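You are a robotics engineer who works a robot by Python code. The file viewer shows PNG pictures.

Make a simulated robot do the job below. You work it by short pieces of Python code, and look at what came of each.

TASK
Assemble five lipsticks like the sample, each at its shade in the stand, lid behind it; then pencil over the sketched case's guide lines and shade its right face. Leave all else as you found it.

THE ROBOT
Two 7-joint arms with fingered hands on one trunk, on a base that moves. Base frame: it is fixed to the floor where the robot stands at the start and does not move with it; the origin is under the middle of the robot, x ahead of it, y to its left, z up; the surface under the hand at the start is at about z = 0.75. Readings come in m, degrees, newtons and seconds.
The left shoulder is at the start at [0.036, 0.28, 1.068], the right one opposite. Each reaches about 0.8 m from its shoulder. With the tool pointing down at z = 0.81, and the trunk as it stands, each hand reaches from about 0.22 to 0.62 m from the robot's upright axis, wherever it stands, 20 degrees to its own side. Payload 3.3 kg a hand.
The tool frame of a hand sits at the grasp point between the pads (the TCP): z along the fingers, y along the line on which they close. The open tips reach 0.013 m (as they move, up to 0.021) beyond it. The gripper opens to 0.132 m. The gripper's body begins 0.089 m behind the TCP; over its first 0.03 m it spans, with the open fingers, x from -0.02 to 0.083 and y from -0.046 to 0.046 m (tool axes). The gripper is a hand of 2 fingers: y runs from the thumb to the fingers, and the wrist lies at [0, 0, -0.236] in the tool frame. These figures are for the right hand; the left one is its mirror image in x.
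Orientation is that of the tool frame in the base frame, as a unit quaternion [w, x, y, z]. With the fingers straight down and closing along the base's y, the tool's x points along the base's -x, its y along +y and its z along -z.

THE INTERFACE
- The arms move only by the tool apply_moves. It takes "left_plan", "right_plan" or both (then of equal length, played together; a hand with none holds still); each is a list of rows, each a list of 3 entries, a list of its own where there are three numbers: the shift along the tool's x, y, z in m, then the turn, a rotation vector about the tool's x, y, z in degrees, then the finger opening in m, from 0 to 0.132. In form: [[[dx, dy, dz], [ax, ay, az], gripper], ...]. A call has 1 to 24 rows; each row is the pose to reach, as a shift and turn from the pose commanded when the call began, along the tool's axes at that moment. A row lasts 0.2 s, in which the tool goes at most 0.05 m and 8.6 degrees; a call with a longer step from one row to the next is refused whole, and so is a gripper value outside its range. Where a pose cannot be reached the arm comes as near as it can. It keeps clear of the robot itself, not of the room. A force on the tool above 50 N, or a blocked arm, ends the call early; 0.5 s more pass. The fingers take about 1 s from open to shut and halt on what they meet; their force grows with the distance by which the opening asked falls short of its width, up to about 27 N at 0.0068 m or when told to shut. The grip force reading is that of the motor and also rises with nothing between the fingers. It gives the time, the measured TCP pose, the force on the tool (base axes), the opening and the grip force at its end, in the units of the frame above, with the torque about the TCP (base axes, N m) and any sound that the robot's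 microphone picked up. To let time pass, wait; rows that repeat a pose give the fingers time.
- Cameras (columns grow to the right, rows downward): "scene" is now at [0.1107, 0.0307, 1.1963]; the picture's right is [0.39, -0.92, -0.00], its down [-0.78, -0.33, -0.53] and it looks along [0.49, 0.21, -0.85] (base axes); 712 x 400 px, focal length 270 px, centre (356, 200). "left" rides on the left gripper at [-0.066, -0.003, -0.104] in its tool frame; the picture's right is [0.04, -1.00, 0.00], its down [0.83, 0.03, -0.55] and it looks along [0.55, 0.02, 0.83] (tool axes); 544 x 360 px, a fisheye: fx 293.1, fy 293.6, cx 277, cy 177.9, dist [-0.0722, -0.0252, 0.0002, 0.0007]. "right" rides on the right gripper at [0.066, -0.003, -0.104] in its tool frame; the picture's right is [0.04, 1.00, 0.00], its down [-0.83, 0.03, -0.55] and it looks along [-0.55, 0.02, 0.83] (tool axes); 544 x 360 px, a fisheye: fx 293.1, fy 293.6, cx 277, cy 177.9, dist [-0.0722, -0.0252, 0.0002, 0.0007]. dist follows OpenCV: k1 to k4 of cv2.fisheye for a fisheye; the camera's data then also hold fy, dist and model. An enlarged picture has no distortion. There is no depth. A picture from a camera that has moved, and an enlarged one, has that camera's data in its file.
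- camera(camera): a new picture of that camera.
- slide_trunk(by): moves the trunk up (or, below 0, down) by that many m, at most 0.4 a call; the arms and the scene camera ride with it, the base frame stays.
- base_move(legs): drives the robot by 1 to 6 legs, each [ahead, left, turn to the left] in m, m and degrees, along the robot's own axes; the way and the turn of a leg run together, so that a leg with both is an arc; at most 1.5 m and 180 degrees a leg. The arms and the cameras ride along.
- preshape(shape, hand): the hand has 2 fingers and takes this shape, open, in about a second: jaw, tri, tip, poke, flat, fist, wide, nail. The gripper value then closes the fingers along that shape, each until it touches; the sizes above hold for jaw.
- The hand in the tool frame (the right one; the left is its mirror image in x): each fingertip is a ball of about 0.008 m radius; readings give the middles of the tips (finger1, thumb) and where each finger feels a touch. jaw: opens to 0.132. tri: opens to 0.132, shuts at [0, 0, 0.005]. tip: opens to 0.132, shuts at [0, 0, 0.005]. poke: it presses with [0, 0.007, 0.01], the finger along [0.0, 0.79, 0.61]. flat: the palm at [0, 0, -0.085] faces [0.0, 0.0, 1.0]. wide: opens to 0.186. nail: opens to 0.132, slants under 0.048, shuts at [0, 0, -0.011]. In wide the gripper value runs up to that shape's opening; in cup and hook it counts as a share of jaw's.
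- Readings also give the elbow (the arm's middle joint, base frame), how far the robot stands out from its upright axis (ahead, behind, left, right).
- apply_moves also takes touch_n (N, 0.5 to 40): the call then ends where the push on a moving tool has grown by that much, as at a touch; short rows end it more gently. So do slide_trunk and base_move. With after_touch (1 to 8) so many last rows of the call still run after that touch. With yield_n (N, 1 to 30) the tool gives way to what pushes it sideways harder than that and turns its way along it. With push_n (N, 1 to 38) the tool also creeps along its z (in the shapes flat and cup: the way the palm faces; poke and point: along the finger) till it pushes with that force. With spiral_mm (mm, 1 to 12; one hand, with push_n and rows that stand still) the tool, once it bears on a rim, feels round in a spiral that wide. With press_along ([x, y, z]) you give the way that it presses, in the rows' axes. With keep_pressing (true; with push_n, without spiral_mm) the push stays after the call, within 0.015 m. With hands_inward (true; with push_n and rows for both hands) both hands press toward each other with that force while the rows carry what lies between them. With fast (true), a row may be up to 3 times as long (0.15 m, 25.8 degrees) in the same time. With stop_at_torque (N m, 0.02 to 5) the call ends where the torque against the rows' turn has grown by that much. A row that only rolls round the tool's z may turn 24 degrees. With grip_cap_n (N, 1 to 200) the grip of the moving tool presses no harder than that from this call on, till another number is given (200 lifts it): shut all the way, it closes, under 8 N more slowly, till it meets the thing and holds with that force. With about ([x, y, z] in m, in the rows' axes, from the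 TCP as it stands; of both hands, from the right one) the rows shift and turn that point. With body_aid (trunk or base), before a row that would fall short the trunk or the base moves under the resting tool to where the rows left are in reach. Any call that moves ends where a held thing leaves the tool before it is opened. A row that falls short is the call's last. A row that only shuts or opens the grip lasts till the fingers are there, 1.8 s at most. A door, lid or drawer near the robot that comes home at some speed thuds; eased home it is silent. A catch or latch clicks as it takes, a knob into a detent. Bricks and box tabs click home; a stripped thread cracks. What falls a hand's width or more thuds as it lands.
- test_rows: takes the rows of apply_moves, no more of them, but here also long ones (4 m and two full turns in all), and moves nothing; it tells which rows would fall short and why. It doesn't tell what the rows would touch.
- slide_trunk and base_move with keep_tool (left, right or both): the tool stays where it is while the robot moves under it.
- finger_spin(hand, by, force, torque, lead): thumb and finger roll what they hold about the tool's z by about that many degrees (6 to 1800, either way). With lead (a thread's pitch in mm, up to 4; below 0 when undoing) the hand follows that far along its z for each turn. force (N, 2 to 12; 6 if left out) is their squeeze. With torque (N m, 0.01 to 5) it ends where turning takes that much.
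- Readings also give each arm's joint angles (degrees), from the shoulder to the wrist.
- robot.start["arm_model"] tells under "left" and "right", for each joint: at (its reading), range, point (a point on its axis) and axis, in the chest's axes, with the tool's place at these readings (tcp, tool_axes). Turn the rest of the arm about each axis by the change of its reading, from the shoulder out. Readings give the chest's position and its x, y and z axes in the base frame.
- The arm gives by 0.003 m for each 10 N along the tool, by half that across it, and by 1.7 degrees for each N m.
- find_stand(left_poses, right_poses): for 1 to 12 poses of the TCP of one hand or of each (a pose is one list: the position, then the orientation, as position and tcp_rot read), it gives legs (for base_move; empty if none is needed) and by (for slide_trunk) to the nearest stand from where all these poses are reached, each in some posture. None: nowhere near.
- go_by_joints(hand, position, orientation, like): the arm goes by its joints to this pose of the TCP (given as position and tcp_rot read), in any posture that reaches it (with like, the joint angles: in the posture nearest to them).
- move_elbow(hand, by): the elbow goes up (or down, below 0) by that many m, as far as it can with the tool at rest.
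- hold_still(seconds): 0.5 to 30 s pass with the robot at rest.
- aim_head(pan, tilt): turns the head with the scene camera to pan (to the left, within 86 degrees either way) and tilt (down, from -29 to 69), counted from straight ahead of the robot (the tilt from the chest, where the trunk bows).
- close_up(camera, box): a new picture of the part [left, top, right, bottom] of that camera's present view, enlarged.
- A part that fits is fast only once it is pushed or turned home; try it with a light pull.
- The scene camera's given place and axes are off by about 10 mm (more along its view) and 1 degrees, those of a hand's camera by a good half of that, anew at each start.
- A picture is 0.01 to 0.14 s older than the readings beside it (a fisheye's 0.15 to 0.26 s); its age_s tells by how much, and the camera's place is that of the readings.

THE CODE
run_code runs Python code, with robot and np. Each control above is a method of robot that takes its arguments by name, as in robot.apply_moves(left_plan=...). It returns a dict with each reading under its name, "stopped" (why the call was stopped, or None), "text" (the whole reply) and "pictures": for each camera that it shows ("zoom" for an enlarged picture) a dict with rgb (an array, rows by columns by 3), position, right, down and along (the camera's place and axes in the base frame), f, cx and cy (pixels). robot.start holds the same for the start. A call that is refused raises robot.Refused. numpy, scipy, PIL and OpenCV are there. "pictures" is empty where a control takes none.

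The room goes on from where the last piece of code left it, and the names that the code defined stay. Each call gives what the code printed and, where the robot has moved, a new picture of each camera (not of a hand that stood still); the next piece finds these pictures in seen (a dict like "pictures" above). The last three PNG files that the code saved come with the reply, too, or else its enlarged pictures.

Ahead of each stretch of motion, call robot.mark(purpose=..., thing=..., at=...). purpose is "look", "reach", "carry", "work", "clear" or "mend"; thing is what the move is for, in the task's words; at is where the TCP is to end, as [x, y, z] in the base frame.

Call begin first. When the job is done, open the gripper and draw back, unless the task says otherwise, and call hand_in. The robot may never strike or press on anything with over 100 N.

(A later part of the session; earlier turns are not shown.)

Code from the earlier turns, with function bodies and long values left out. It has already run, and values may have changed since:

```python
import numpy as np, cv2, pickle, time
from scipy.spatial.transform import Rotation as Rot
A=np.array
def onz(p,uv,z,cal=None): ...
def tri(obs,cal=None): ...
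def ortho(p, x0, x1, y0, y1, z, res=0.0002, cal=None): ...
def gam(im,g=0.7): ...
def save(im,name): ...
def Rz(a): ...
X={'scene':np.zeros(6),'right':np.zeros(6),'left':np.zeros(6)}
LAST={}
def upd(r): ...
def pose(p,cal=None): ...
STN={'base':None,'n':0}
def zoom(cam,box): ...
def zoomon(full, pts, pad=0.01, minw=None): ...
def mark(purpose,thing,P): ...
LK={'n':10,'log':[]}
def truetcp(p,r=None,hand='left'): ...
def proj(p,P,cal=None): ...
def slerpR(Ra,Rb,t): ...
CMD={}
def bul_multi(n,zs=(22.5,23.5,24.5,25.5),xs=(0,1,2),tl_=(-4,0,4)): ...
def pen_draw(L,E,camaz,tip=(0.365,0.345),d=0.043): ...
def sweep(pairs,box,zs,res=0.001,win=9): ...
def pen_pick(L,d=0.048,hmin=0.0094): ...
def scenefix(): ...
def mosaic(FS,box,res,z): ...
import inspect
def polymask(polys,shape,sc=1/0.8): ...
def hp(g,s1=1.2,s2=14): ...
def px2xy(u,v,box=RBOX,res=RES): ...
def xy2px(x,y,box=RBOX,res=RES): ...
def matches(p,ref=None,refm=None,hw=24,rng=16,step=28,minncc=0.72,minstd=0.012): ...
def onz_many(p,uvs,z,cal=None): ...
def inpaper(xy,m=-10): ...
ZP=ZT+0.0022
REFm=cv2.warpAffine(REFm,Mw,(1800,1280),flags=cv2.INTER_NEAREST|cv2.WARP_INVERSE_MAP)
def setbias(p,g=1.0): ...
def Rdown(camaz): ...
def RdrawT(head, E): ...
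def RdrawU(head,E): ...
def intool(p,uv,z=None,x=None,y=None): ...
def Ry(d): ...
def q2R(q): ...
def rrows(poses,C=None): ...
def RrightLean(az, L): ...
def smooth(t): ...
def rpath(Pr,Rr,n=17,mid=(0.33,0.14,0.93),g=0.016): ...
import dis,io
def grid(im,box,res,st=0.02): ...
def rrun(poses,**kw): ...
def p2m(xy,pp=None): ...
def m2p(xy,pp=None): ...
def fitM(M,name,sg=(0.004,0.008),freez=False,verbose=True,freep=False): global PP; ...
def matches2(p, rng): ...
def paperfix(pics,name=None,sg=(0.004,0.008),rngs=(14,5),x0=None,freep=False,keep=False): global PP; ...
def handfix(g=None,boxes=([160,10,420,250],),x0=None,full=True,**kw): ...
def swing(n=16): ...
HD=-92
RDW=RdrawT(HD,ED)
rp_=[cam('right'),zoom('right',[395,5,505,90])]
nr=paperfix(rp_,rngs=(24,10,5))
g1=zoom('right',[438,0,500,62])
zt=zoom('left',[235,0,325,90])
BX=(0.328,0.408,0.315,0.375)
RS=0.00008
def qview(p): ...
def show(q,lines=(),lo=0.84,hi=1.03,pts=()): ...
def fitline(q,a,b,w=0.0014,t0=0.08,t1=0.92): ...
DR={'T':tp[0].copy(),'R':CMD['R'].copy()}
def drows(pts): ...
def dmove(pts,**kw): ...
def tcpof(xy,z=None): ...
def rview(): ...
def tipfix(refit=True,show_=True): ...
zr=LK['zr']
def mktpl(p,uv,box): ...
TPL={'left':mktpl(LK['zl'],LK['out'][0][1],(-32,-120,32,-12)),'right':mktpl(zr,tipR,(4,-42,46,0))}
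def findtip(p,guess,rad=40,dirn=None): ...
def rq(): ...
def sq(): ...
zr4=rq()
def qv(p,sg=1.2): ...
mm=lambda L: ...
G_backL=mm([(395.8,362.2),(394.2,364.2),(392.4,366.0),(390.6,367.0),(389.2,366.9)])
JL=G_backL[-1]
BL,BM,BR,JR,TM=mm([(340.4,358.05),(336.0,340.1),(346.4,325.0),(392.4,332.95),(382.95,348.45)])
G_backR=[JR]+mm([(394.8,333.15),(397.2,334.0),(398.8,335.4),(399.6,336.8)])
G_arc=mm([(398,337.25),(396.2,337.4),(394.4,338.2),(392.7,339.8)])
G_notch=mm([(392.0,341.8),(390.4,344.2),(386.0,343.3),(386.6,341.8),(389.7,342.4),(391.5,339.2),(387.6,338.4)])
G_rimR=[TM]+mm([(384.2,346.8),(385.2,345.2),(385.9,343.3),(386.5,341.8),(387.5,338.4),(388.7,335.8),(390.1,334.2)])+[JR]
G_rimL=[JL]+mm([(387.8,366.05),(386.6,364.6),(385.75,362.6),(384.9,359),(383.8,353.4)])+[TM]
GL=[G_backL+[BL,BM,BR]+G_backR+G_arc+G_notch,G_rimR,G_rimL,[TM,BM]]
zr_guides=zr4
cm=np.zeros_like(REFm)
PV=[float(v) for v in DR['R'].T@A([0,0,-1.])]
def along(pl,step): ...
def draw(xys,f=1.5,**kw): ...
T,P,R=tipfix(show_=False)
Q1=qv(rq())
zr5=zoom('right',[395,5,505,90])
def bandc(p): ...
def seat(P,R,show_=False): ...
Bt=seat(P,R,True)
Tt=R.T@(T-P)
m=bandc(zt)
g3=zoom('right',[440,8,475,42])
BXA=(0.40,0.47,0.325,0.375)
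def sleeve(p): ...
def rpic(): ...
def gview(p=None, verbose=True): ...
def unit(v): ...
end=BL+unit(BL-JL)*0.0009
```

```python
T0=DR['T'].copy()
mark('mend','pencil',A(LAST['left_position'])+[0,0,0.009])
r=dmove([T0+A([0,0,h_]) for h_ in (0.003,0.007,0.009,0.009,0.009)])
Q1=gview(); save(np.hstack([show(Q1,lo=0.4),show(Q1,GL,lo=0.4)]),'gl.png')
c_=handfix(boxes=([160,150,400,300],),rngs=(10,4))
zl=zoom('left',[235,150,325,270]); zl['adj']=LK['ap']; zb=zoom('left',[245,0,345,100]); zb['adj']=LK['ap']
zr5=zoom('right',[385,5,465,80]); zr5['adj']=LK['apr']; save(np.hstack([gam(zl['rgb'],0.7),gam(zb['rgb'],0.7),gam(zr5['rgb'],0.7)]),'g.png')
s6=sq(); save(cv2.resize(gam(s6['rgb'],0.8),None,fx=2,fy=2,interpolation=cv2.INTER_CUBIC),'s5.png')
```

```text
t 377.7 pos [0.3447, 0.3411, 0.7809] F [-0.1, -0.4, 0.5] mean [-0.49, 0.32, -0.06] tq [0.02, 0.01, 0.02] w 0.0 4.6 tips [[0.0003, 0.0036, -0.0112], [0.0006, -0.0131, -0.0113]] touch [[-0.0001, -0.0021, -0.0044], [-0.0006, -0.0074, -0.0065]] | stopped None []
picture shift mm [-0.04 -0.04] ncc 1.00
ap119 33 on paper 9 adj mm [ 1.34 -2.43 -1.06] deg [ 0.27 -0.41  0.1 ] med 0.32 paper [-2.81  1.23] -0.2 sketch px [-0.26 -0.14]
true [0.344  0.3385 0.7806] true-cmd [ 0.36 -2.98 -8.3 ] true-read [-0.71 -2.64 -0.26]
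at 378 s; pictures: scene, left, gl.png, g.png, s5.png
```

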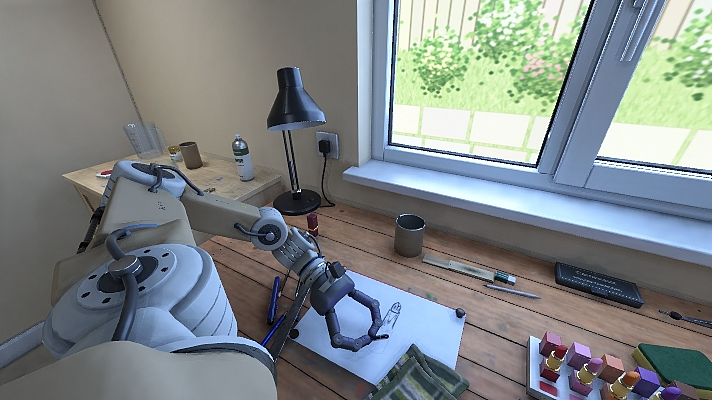

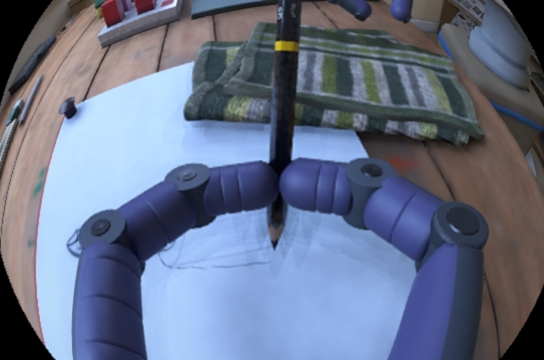

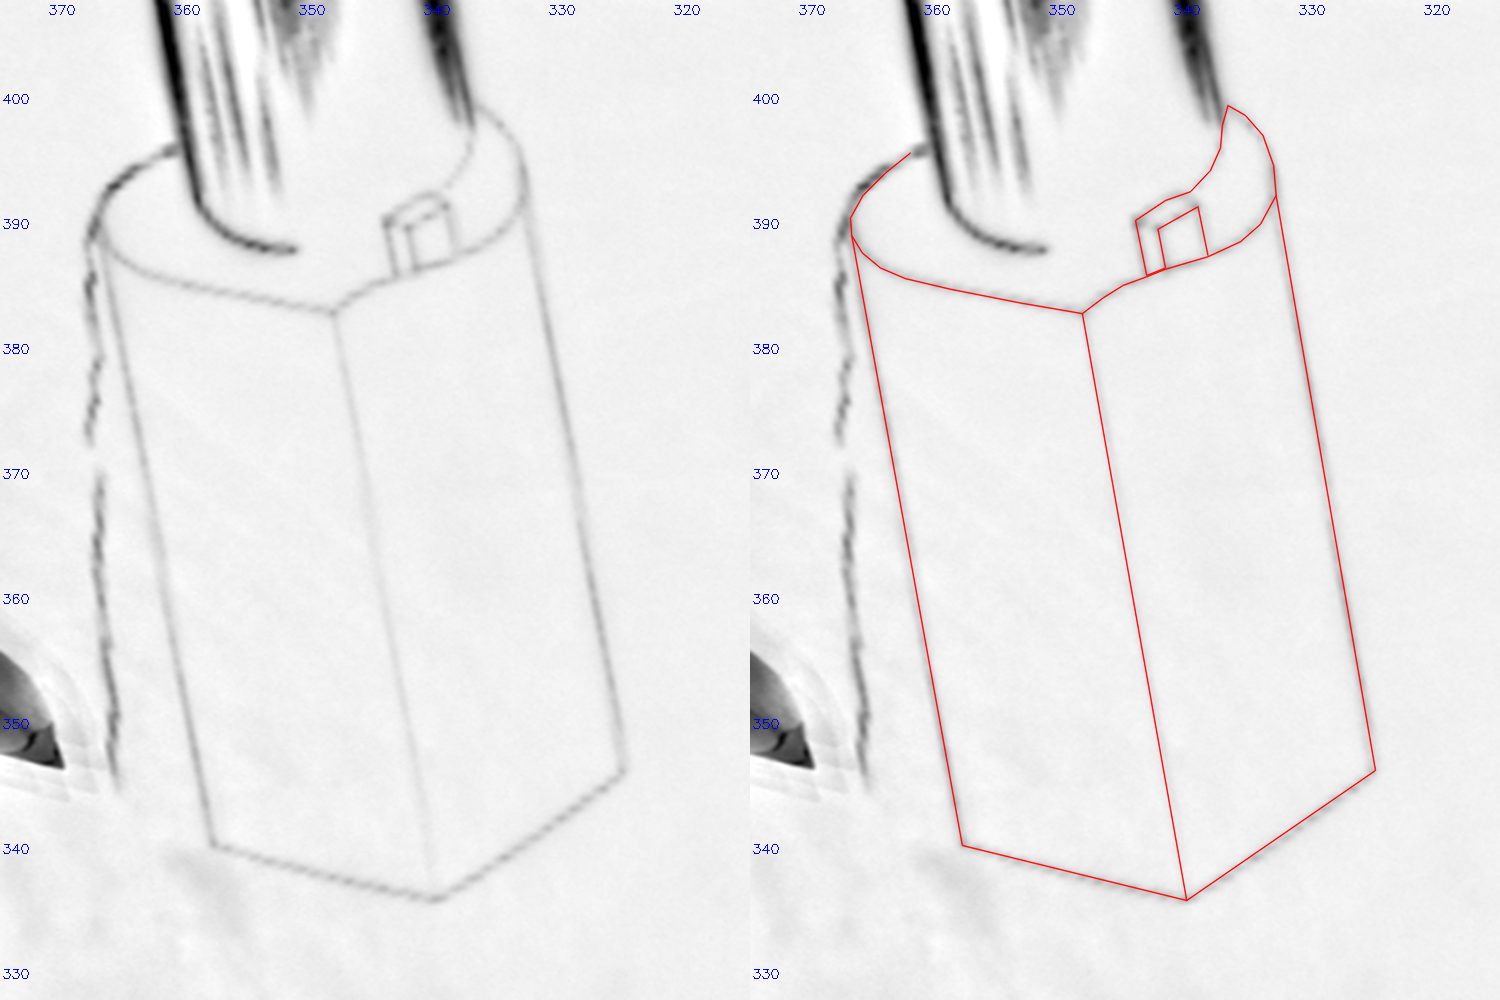

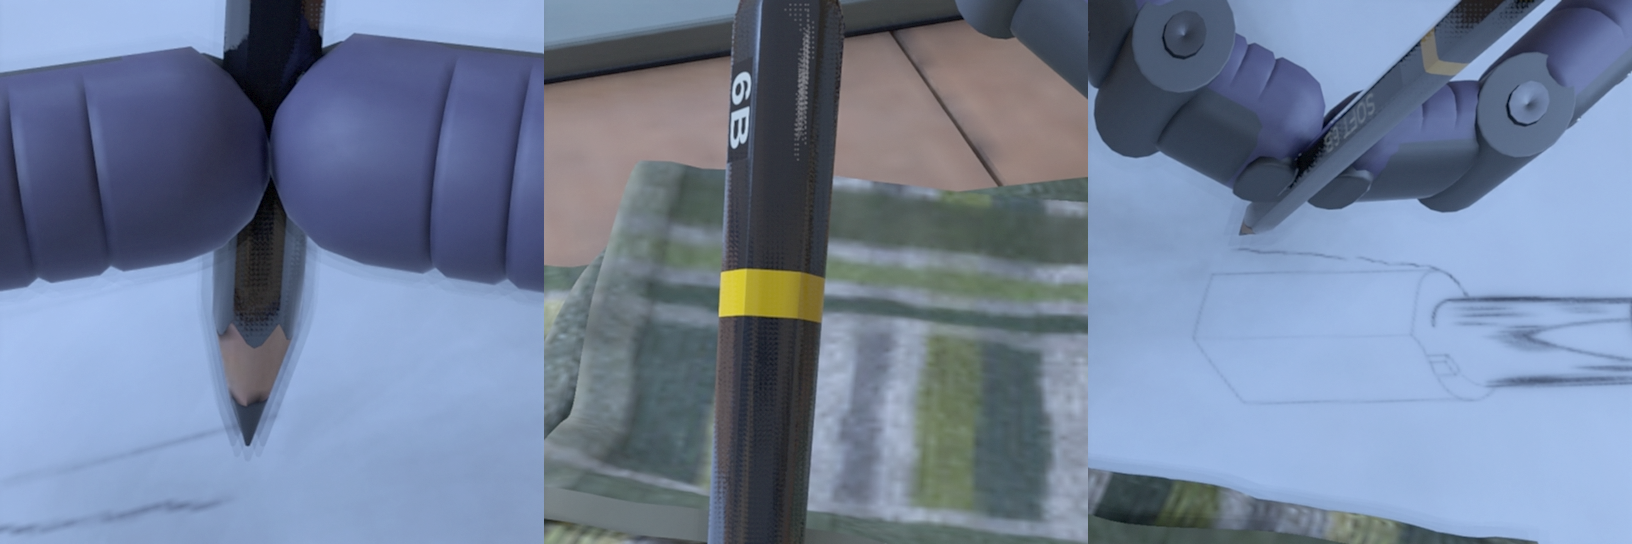

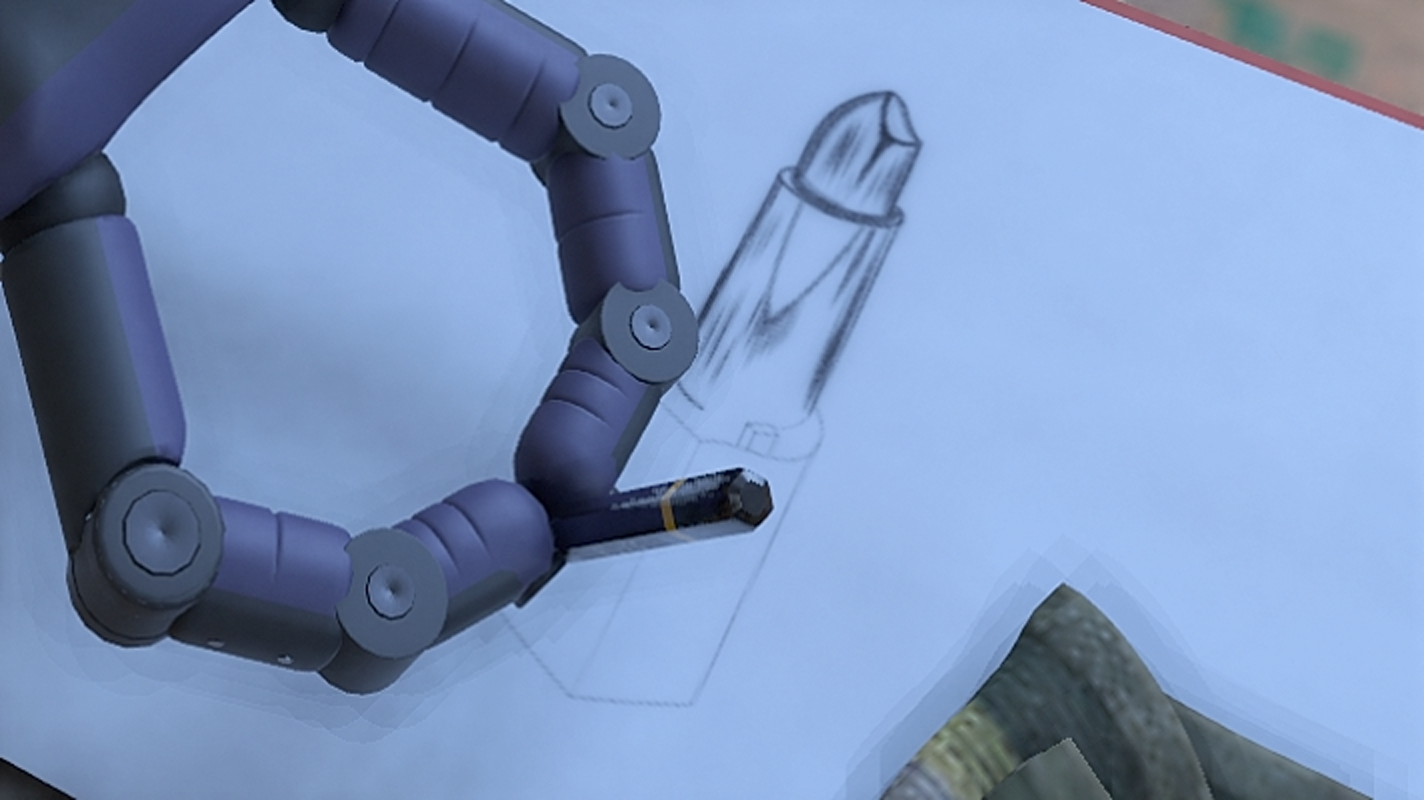

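```python
P,R=truetcp(c_)
tp=tri([(zl,(248.5,446.5)),(zr5,(1239-1088,236.5))]); tb=tri([(zb,(772-544,295)),(zr5,(1441-1088,54))])
Tt=R.T@(tp[0]-P); Bt=R.T@(tb[0]-P); print(tp,tb,(Tt*1000).round(2),(Bt*1000).round(2),'axis at grip',((Tt+(Bt-Tt)*Tt[0]/(Tt[0]-Bt[0]))*1000).round(2),'tilt',np.degrees(np.arctan2(Bt[2]-Tt[2],Tt[0]-Bt[0])))
TIPn=A([0.0325,-0.005,-0.0075])
ED=73; R2=RdrawT(HD,ED); dRw=R2@RDW.T
# swing about the nominal tip; rows are relative, so work in the measured frame
T0=P+R@TIPn; T1=A([*BM,ZP+0.008]); rows=[]
for t in (0.1,0.3,0.55,0.78,0.93,1,1,1,1):
    Rk=slerpR(R,dRw@R,t); Pk=T0+(T1-T0)*t-Rk@TIPn
    rows.append([[float(v) for v in R.T@(Pk-P)],[float(v) for v in np.degrees(Rot.from_matrix(R.T@Rk).as_rotvec())],0.0])
print(rows[-1],T0,robot.test_rows(left_plan=rows)['text'].split('\n')[0])
mark('mend','pencil',Pk)
r=upd(robot.apply_moves(left_plan=rows,grip_cap_n=13))
CMD['P']=CMD['P']+CMD['R']@A(rows[-1][0]); CMD['R']=CMD['R']@Rot.from_rotvec(np.radians(rows[-1][1])).as_matrix(); DR['R']=CMD['R'].copy(); RDW=R2; PV=[float(v) for v in DR['R'].T@A([0,0,-1.])]
print({k:v for k,v in r.items() if k.startswith('left')},r['stopped'])
c_=handfix(boxes=([160,150,400,300],),rngs=(10,4))
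zl=zoom('left',[235,150,325,270]); zl['adj']=LK['ap']; zb=zoom('left',[245,0,345,100]); zb['adj']=LK['ap']
zr5=zoom('right',[385,5,465,80]); zr5['adj']=LK['apr']; save(np.hstack([gam(zl['rgb'],0.7),gam(zb['rgb'],0.7),gam(zr5['rgb'],0.7)]),'g.png')
```

```text
(array([0.3432, 0.3624, 0.7573]), [0.08, 0.08]) (array([0.333 , 0.318 , 0.8184]), [0.9, 0.9]) [ 30.84  -1.73 -12.8 ] [-42.93 -10.16   4.25] axis at grip [-0.   -5.25 -5.67] tilt 13.017088256483916
[[-0.01357967928433318, -0.0031275236167841603, 0.010932455887476182], [-0.022486810833912123, -5.999914413985865, -0.022833488193536085], 0.0] [0.3398 0.3583 0.7537] every row is in reach
{'left_position': [0.3407, 0.3258, 0.7892], 'left_tcp_rot': [0.414, 0.577, 0.557, -0.43], 'left_contact_force': [-0.2, 0.4, -0.5], 'left_mean force': [-0.03, -0.27, -0.07], 'left_ft_torque': [0.0, -0.01, 0.01], 'left_gripper_width': 0.0, 'left_gripper_force': 12.7, 'left_shape': 'nail', 'left_fingertips': [[0.0003, 0.0036, -0.0112], [-0.0002, -0.0114, -0.0116]], 'left_touch': [[-0.0008, -0.0011, -0.0047], [-0.0023, -0.0071, -0.0061]], 'left_joint angles': [93.8, 94.6, -130.8, 111.5, -10.2, 50.2, 130.7], 'left_elbow': [0.1764, 0.6588, 1.0422], "left joints allow a turn about the tool's z of": [300.0, -40.0]} None
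ap120 56 on paper 21 adj mm [ 0.82 -2.48 -1.58] deg [ 0.08 -0.3  -0.07] med 0.49 paper [-2.81  1.23] -0.2 sketch px [-0.04  0.22]
true [0.3395 0.3233 0.7885] true-cmd [-0.46 -2.95 -8.68] true-read [-1.16 -2.55 -0.69]
at 380 s; pictures: scene, left, g.png
```

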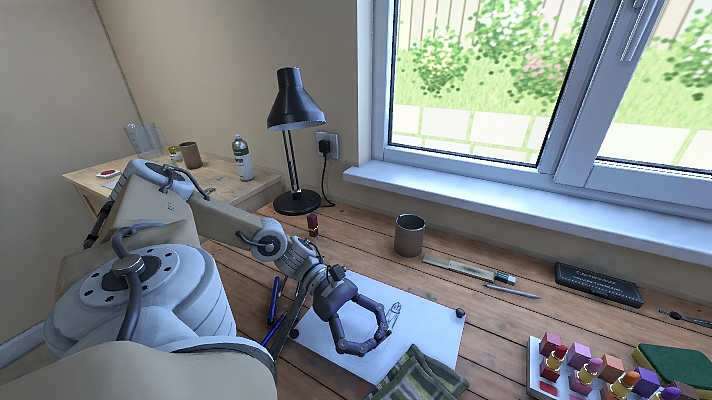

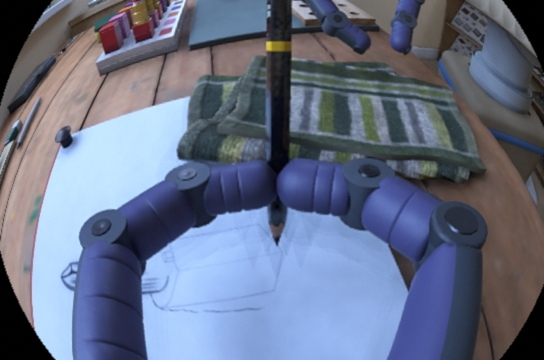

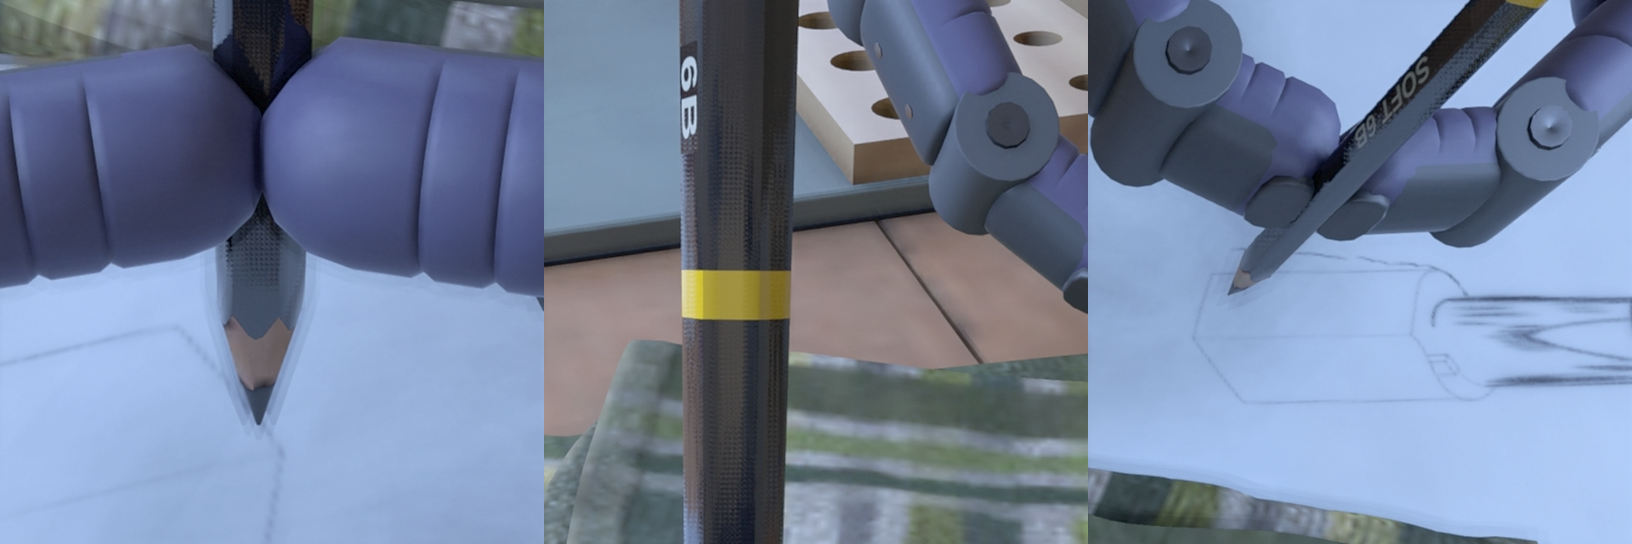

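```python
P,R=truetcp(c_)
zr6=zoom('right',[410,0,480,50]); zr6['adj']=LK['apr']
def blob(p,guess):
    m=bandc(p); n,lab,st,ce=cv2.connectedComponentsWithStats(m.astype(np.uint8))
    k=1+np.argmin([np.linalg.norm(ce[i]-guess)+(1000 if st[i,4]<100 else 0) for i in range(1,n)]); return ce[k]
tp=tri([(zl,(259,425.5)),(zr5,(1227.5-1088,296))]); bq=P+R@A([-0.043,-0.006,-0.002])
tb=tri([(zb,(736-544,295)),(zr6,blob(zr6,proj(zr6,bq)[0]))])
Tt=R.T@(tp[0]-P); Bt=R.T@(tb[0]-P); print(tp,tb,(Tt*1000).round(2),(Bt*1000).round(2),'axis at grip',((Tt+(Bt-Tt)*Tt[0]/(Tt[0]-Bt[0]))*1000).round(2),'tilt',np.degrees(np.arctan2(Bt[2]-Tt[2],Tt[0]-Bt[0])),'h',tp[0][2]-ZP)
g3=zoom('right',[410,12,446,46]); save(np.hstack([gam(g3['rgb'],0.55),gam(zr6['rgb'],0.6)]),'g.png')
s7=zoom('scene',[240,215,400,365]); save(cv2.resize(gam(s7['rgb'],0.7),None,fx=2,fy=2,interpolation=cv2.INTER_CUBIC),'s5.png')
w7=zoom('right',[330,0,470,60]); save(gam(w7['rgb'],0.6),'w7.png')
```

```text
(array([0.3378, 0.3417, 0.7611]), [0.12, 0.12]) (array([0.3318, 0.3107, 0.8302]), [0.66, 0.66]) [31.57 -2.42 -9.56] [-43.65  -7.22   0.08] axis at grip [ 0.   -4.43 -5.51] tilt 7.303222267171323 h 0.009144874478437703
at 380 s; pictures: g.png, s5.png, w7.png
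```

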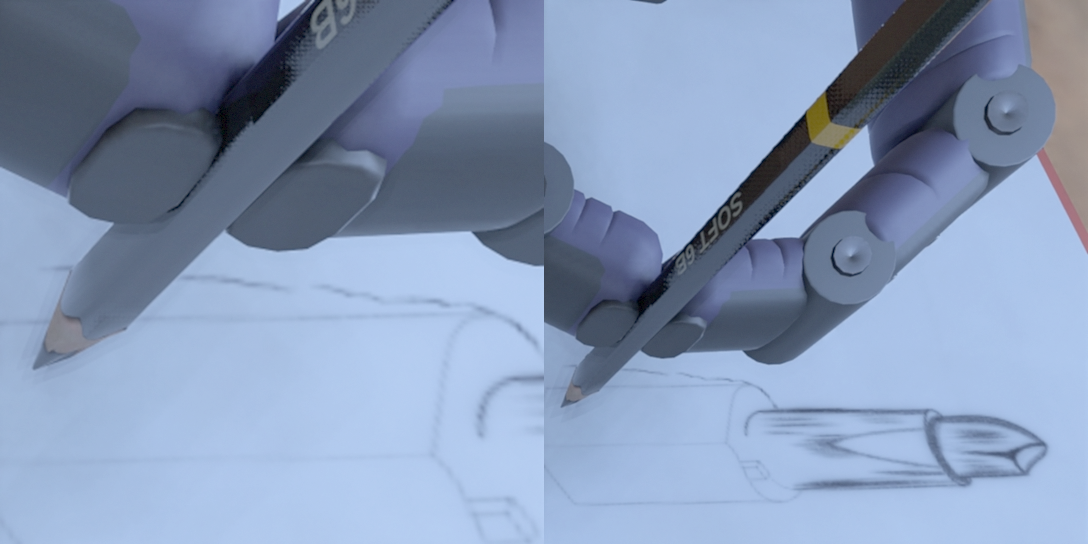

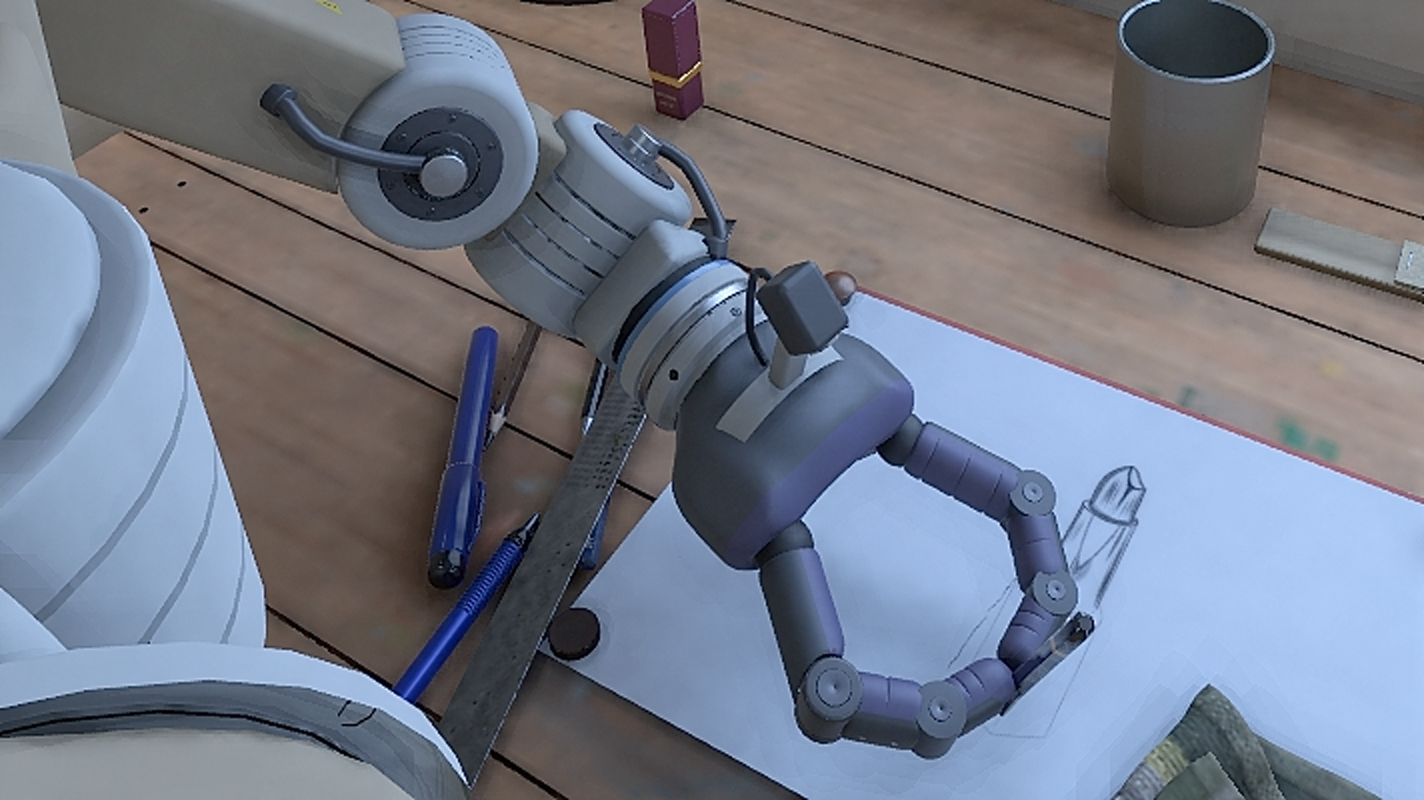

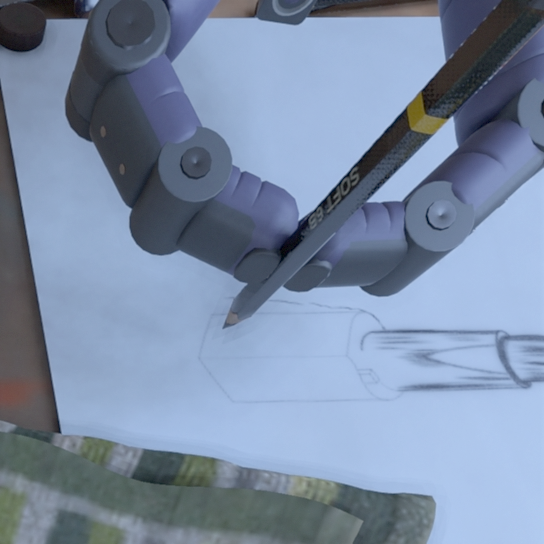

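```python
def rotmove(P,R,T1,Rn,ts,tip,**kw):
    T0=P+R@tip; rows=[]
    for t in ts:
        Rk=slerpR(R,Rn,t); Pk=T0+(T1-T0)*t-Rk@tip
        rows.append([[float(v) for v in R.T@(Pk-P)],[float(v) for v in np.degrees(Rot.from_matrix(R.T@Rk).as_rotvec())],0.0])
    r=upd(robot.apply_moves(left_plan=rows,**kw))
    CMD['P']=CMD['P']+CMD['R']@A(rows[-1][0]); CMD['R']=CMD['R']@Rot.from_rotvec(np.radians(rows[-1][1])).as_matrix(); DR['R']=CMD['R'].copy()
    print(r['time'],{k:v for k,v in r.items() if k.startswith('left')},r['stopped']); return r
ED=76; R2=RdrawT(HD,ED); dRw=R2@RDW.T; TIP=Tt.copy()
mark('work','guide lines',A([*BM,ZP+0.004])-R2@TIP)
r=rotmove(P,R,A([BM[0],BM[1]+0.0005,ZP+0.004]),dRw@R,(0.25,0.6,0.88,1,1,1,1),TIP,grip_cap_n=20); RDW=R2; PV=[float(v) for v in DR['R'].T@A([0,0,-1.])]
c_=handfix(boxes=([160,150,400,300],),rngs=(10,4)); P,R=truetcp(c_)
def rtipview(Tq):
    p=zoomon(dict(LK['rfull']),[Tq],0.008,minw=[36,36]); p['adj']=LK['apr']; return p
zl=zoom('left',[245,190,315,260]); zl['adj']=LK['ap']; zr=rtipview(P+R@TIP)
print(proj(zl,P+R@TIP),proj(zr,P+R@TIP))
save(np.hstack([gam(zl['rgb'],0.7),gam(zr['rgb'],0.7)]),'g.png')
```

```text
Traceback (most recent call last):
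  File "code227", line 10, in <module>
    mark('work','guide lines',A([*BM,ZP+0.004])-R2@TIP)
    ~~~~^^^^^^^^^^^^^^^^^^^^^^^^^^^^^^^^^^^^^^^^^^^^^^^
TypeError: 'numpy.ndarray' object is not callable
at 380 s; pictures: none, as the robot has not moved
```

```python
import builtins
b=io.StringIO(); dis.dis(mark,file=b); print(b.getvalue()[:900])
def names(f,seen_=None):
    out=set(f.__code__.co_names)
    for c in f.__code__.co_consts:
        if hasattr(c,'co_names'): out|=set(c.co_names)
    return out
todo=['run','mark','test','aim','tcp','sync','path','grip','heard','truetcp','tri','onz','ortho','zoomon','addadj','reach']; done=set()
while todo:
    n_=todo.pop()
    if n_ in done: continue
    done.add(n_); f_=globals().get(n_)
    if inspect.isfunction(f_): todo+= [x for x in names(f_) if x in globals()]
print({n_:(globals()[n_].__code__.co_filename if inspect.isfunction(globals()[n_]) else type(globals()[n_]).__name__) for n_ in sorted(done)})
```

```text
8           RESUME                   0

   9           LOAD_GLOBAL              1 (bq + NULL)
               CALL                     0
               UNPACK_SEQUENCE          2
               STORE_FAST_STORE_FAST   52 (Q, t)
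               LOAD_GLOBAL              2 (robot)
               LOAD_ATTR                5 (mark + NULL|self)
               LOAD_FAST_LOAD_FAST      1 (purpose, thing)
               LOAD_FAST                3 (Q)
               LOAD_ATTR                6 (T)
               LOAD_GLOBAL              9 (A + NULL)
               LOAD_FAST                2 (P)
               CALL                     1
               LOAD_FAST                4 (t)
               BINARY_OP               10 (-)
               BINARY_OP                4 (@)
               GET_ITER
               LOAD_FAST_AND_CLEAR      5 (v)
               SWAP                     2
       L1:     BU
{'A': 'builtin_function_or_method', 'ARM': 'dict', 'BIAS': 'dict', 'CMD': 'dict', 'EST': 'dict', 'GRIP': 'dict', 'LAST': 'dict', 'MR': 'ndarray', 'MT': 'ndarray', 'PR': 'dict', 'Rot': 'type', 'Rz': '<string>', 'STN': 'dict', 'Slerp': 'type', 'T': 'ndarray', 'Track': 'type', 'X': 'dict', '_path': '<string>', '_rounded': '<string>', 'addadj': 'code28', 'aim': '<string>', 'bq': 'ndarray', 'brief': 'code53', 'cam2pix': '<string>', 'camR': '<string>', 'cmdpose': '<string>', 'cv2': 'module', 'grip': '<string>', 'heard': 'code110', 'mark': '<string>', 'np': 'module', 'nrm': '<string>', 'onz': '<string>', 'ortho': '<string>', 'p': 'ndarray', 'path': '<string>', 'pix2cam': '<string>', 'pose': 'code27', 'proj': 'code45', 'q0': 'ndarray', 'quatR': 'code7', 'ray': '<string>', 'reach': 'code17', 'res': 'float', 'robot': 'Robot', 'rounded': 'code69', 'run': '<string>', 'solve': '<string>', 'sync': '<string>', 'tcp': 'code53', 'tcpread': '<string>', 'test': '<string>', 'torows': '<string>', 'tri': '<string>', 'truetcp': 'code42', 'upd': 'code26', 'zoom': 'code27', 'zoomon': 'code27'}
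at 380 s; pictures: none, as the robot has not moved
```

```python
def bq():
    b_=X[STN['base']]; return Rz(b_[2]),A([b_[0],b_[1],0.])
mark('work','guide lines',A([*BM,ZP+0.004])-R2@TIP)
r=rotmove(P,R,A([BM[0],BM[1]+0.0005,ZP+0.004]),dRw@R,(0.25,0.6,0.88,1,1,1,1),TIP,grip_cap_n=20); RDW=R2; PV=[float(v) for v in DR['R'].T@A([0,0,-1.])]
c_=handfix(boxes=([160,150,400,300],),rngs=(10,4)); P,R=truetcp(c_)
def rtipview(Tq):
    p=zoomon(dict(LK['rfull']),[Tq],0.008,minw=[36,36]); p['adj']=LK['apr']; return p
zl=zoom('left',[245,190,315,260]); zl['adj']=LK['ap']; zr=rtipview(P+R@TIP)
print(proj(zl,P+R@TIP),proj(zr,P+R@TIP))
save(np.hstack([gam(zl['rgb'],0.7),gam(zr['rgb'],0.7)]),'g.png')
```

```text
381.1 {'left_position': [0.3377, 0.3251, 0.7852], 'left_tcp_rot': [0.428, 0.568, 0.548, -0.441], 'left_contact_force': [-0.4, 0.1, -0.3], 'left_mean force': [0.01, -0.1, -0.37], 'left_ft_torque': [-0.01, 0.01, 0.0], 'left_gripper_width': 0.0, 'left_gripper_force': 20.7, 'left_shape': 'nail', 'left_fingertips': [[0.0, 0.0029, -0.0107], [-0.0002, -0.0114, -0.0116]], 'left_touch': [[-0.0013, -0.0024, -0.0049], [-0.0011, -0.0066, -0.006]], 'left_joint angles': [91.9, 92.7, -134.1, 109.3, -2.8, 52.8, 131.7], 'left_elbow': [0.185, 0.6552, 1.0394], "left joints allow a turn about the tool's z of": [300.0, -40.0]} None
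ap121 40 on paper 20 adj mm [ 1.38 -2.04 -1.45] deg [ 0.45 -0.23  0.12] med 0.4 paper [-2.81  1.23] -0.2 sketch px [0.06 0.31]
true [0.3376 0.3233 0.7849] true-cmd [-0.61 -3.26 -8.08] true-read [-0.1  -1.76 -0.31]
[[249.4458 417.388 ]] [[250.2381 296.4318]]
at 381 s; pictures: scene, left, g.png
```

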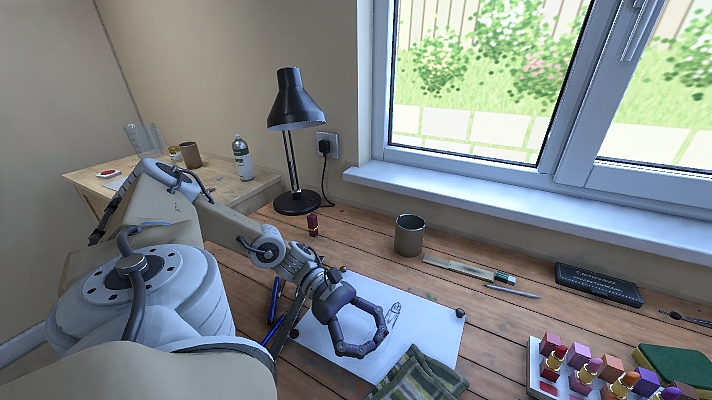

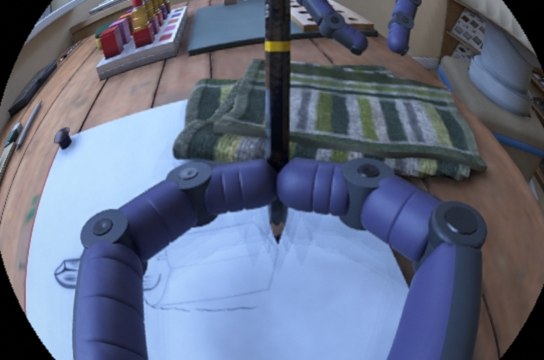

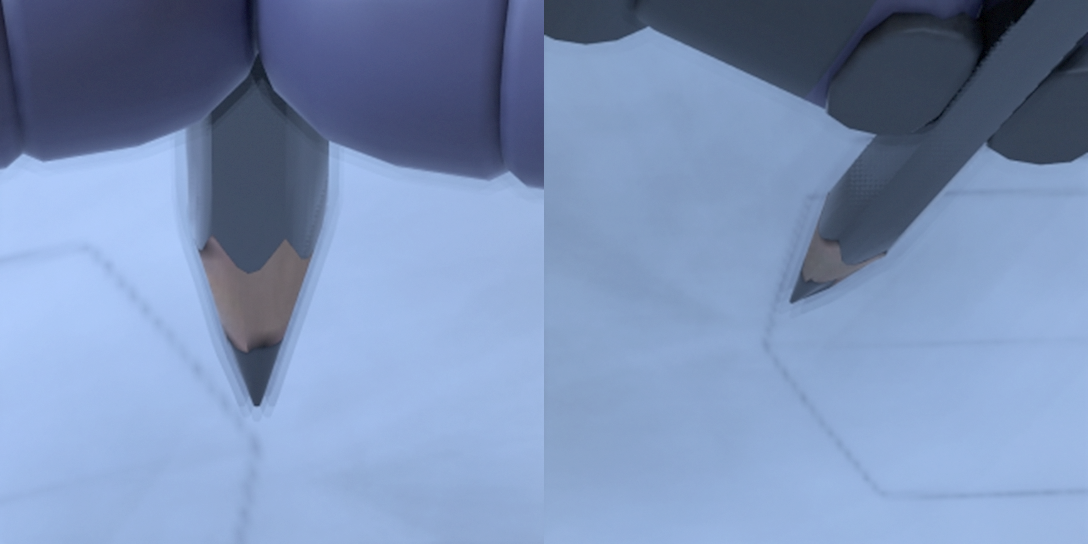

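```python
print('corner seen',(onz(zl,(258,453),ZP)[:2]-BM)*1000,(onz(zr,(221,345),ZP)[:2]-BM)*1000)
def tri_loc(obs):   # obs: (picture, pixel, xy error of that picture)
    Am=np.zeros((3,3)); bm=np.zeros(3)
    for p,uv,e in obs:
        o=pose(p)[0]; d=unit(onz(p,uv,ZP)-o); o=o-A([e[0],e[1],0]); M_=np.eye(3)-np.outer(d,d); Am+=M_; bm+=M_@o
    return np.linalg.solve(Am,bm)
T=tri_loc([(zl,(256.5,407),onz(zl,(258,453),ZP)[:2]-BM),(zr,(246.5,303),onz(zr,(221,345),ZP)[:2]-BM)]); print((T*1000).round(2),(T[2]-ZP)*1000,(R.T@(T-P)*1000).round(2))
TIP=R.T@(T-P); DR['T']=T.copy()
T0=T.copy(); pts=[]
for a,h_ in [(0.6,2.4),(1,1.3),(1,0.6),(1,0.1),(1,-0.3),(1,-0.6),(1,-0.6),(1,-0.6),(1,-0.6)]:
    p=T0+(A([*BM,ZP])-T0)*a; p[2]=ZP+h_/1000; pts.append(p)
r=dmove(pts,touch_n=2.5)
def look2(name='g.png'):
    zl=zoom('left',[245,190,315,260]); zl['adj']=LK['ap']; zr=rtipview(A([*DR['T'][:2],ZP])); LK['zl'],LK['zr']=zl,zr
    a=findtip(zl,(256,407),40); print()
    save(np.hstack([gam(zl['rgb'],0.7),gam(zr['rgb'],0.7)]),name); return a
TPL['left']=mktpl(zl,A([256.5,407]),(-45,-130,45,-12))
look2()
```

```text
corner seen [-0.342   0.2565] [-0.0737  0.066 ]
[335.74 339.75 756.74] 4.789853143881251 [31.35 -2.57 -8.73]
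t 383.6 pos [0.3387, 0.3262, 0.7809] F [-0.7, -1.4, 2.4] mean [-0.3, -0.56, 2.39] tq [0.06, 0.05, 0.03] w 0.0 19.6 tips [[0.0, 0.0029, -0.0107], [-0.0002, -0.0114, -0.0116]] touch [[-0.0013, -0.002, -0.0043], [-0.0008, -0.0069, -0.0061]] | stopped stopped in row 9 (left hand): the force on the tool changed by as much as was asked; the commanded pose now lies on the row's line, as far along as the tool got []
   left ncc 0.99 [257.8 407. ]
at 384 s; pictures: scene, left, g.png
```

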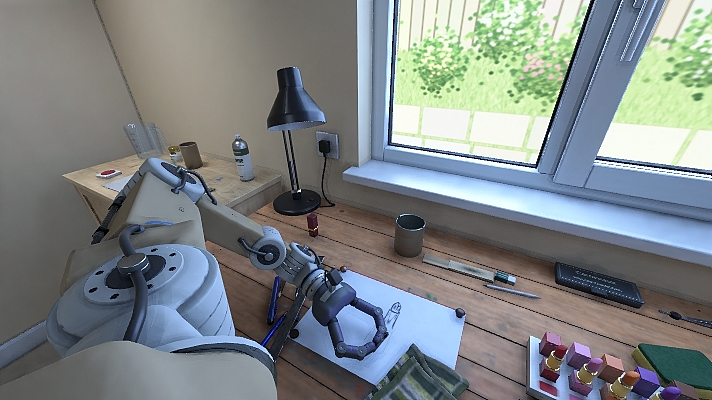

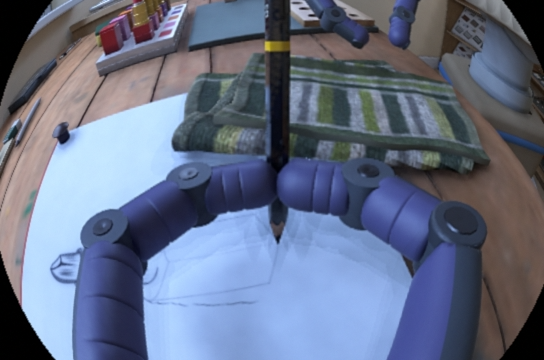

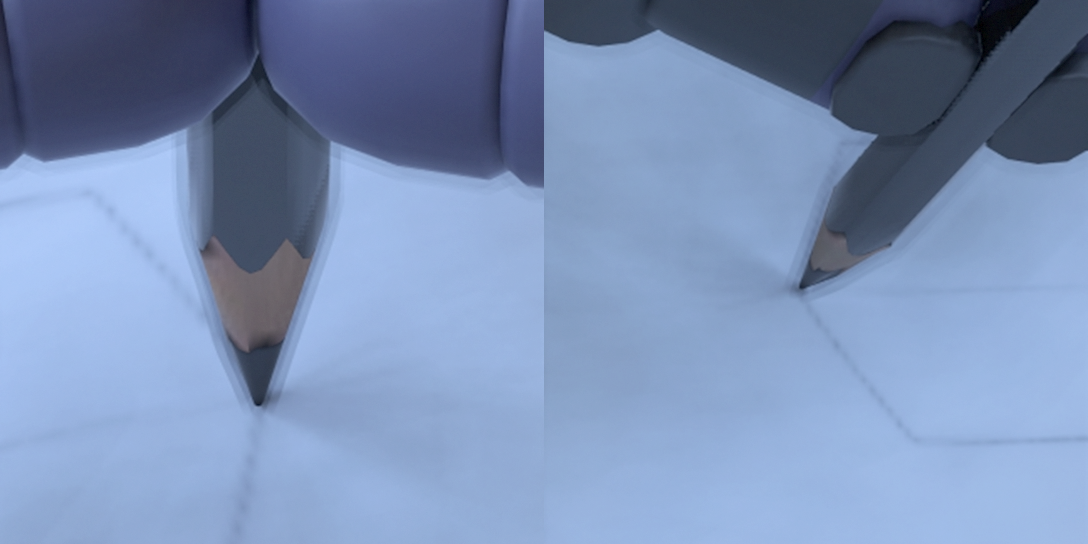

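```python
CMD['P']=CMD['P']+pts[-1]-DR['T']
t_=onz(LK['zr'],(257,290),ZP); print((t_[:2]*1000).round(2),BM)
DR['T']=A([t_[0],t_[1],ZP])
mark('work','guide lines',tcpof(BR))
end=BR+unit(BR-BM)*0.0002
r=draw(along([DR['T'][:2],BM+unit(BR-BM)*0.002,end],0.0022)+[end],f=2.0)
look2()
Q1=gview(); save(np.hstack([show(Q1,lo=0.4),show(Q1,GL,lo=0.4)]),'gl.png')
```

```text
[336.28 340.47] [0.336  0.3401]
t 386.1 pos [0.3493, 0.3105, 0.7803] F [-0.2, 1.2, 1.9] mean None tq [0.07, 0.02, 0.03] w 0.0 19.8 tips [[0.0, 0.0029, -0.0107], [-0.0002, -0.0114, -0.0116]] touch [[-0.0006, -0.0011, -0.0059], [-0.001, -0.0071, -0.0058]] | stopped None []
   left ncc 0.99 [259.9 417.6]
picture shift mm [ 0.04 -0.04] ncc 0.97
at 386 s; pictures: scene, left, g.png, gl.png
```

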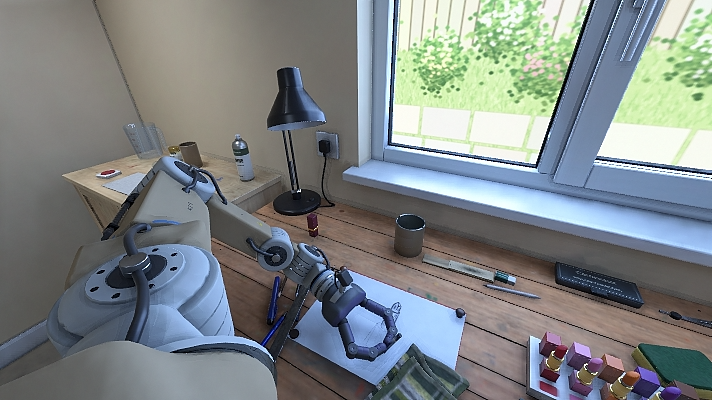

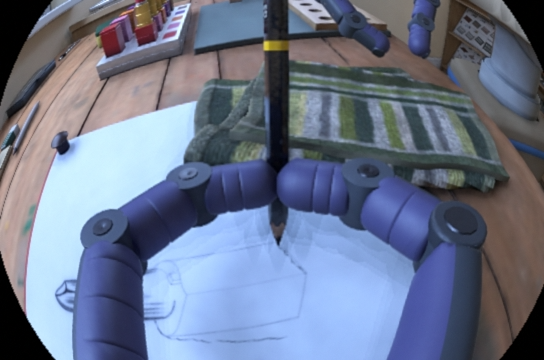

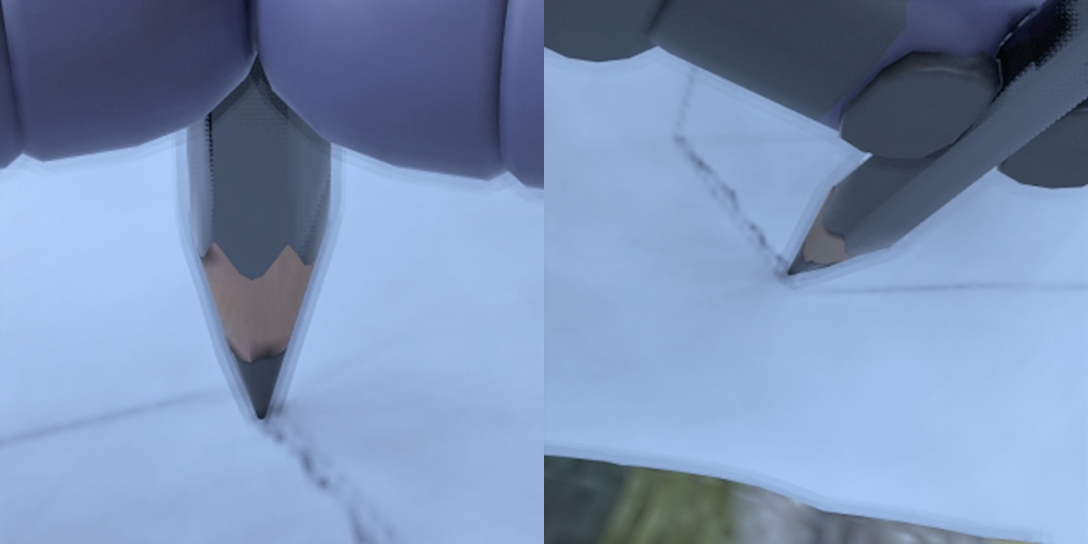

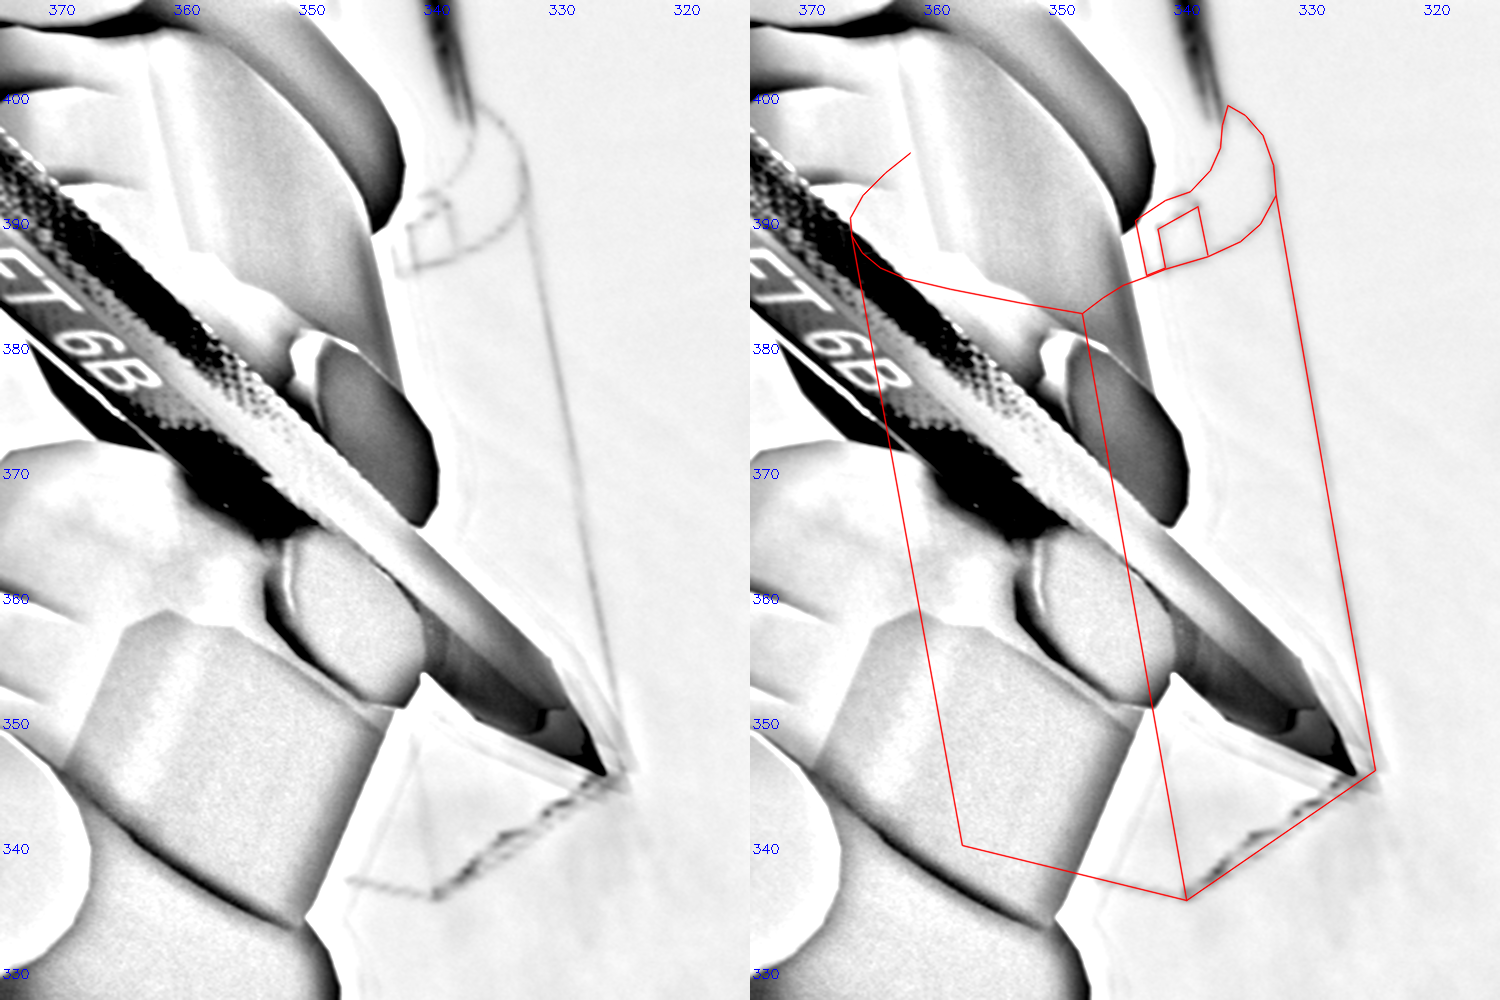

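```python
mark('work','guide lines',tcpof(JR))
u_=unit(JR-BR); mid=BR+u_*0.022
pts2=[BR+A([0.0003,-0.0012])]+[BR+u_*s_+A([0.0006,-0.0010]) for s_ in np.arange(0.0015,0.0221,0.00205)]
r=draw(pts2+[pts2[-1]],f=2.0)
look2()
Q1=gview(); save(np.hstack([show(Q1,lo=0.4),show(Q1,GL,lo=0.4,pts=[DR['T'][:2]])]),'gl.png')
```

```text
t 388.9 pos [0.3714, 0.3131, 0.779] F [-1.7, 0.0, 3.0] mean None tq [0.02, 0.06, -0.01] w 0.0 19.9 tips [[0.0, 0.0029, -0.0107], [-0.0002, -0.0114, -0.0116]] touch [[-0.001, -0.0021, -0.0054], [0.0001, -0.0071, -0.0068]] | stopped None []
   left ncc 0.99 [267.9 412.4]
picture shift mm [ 0.04 -0.2 ] ncc 0.88
at 389 s; pictures: scene, left, g.png, gl.png
```

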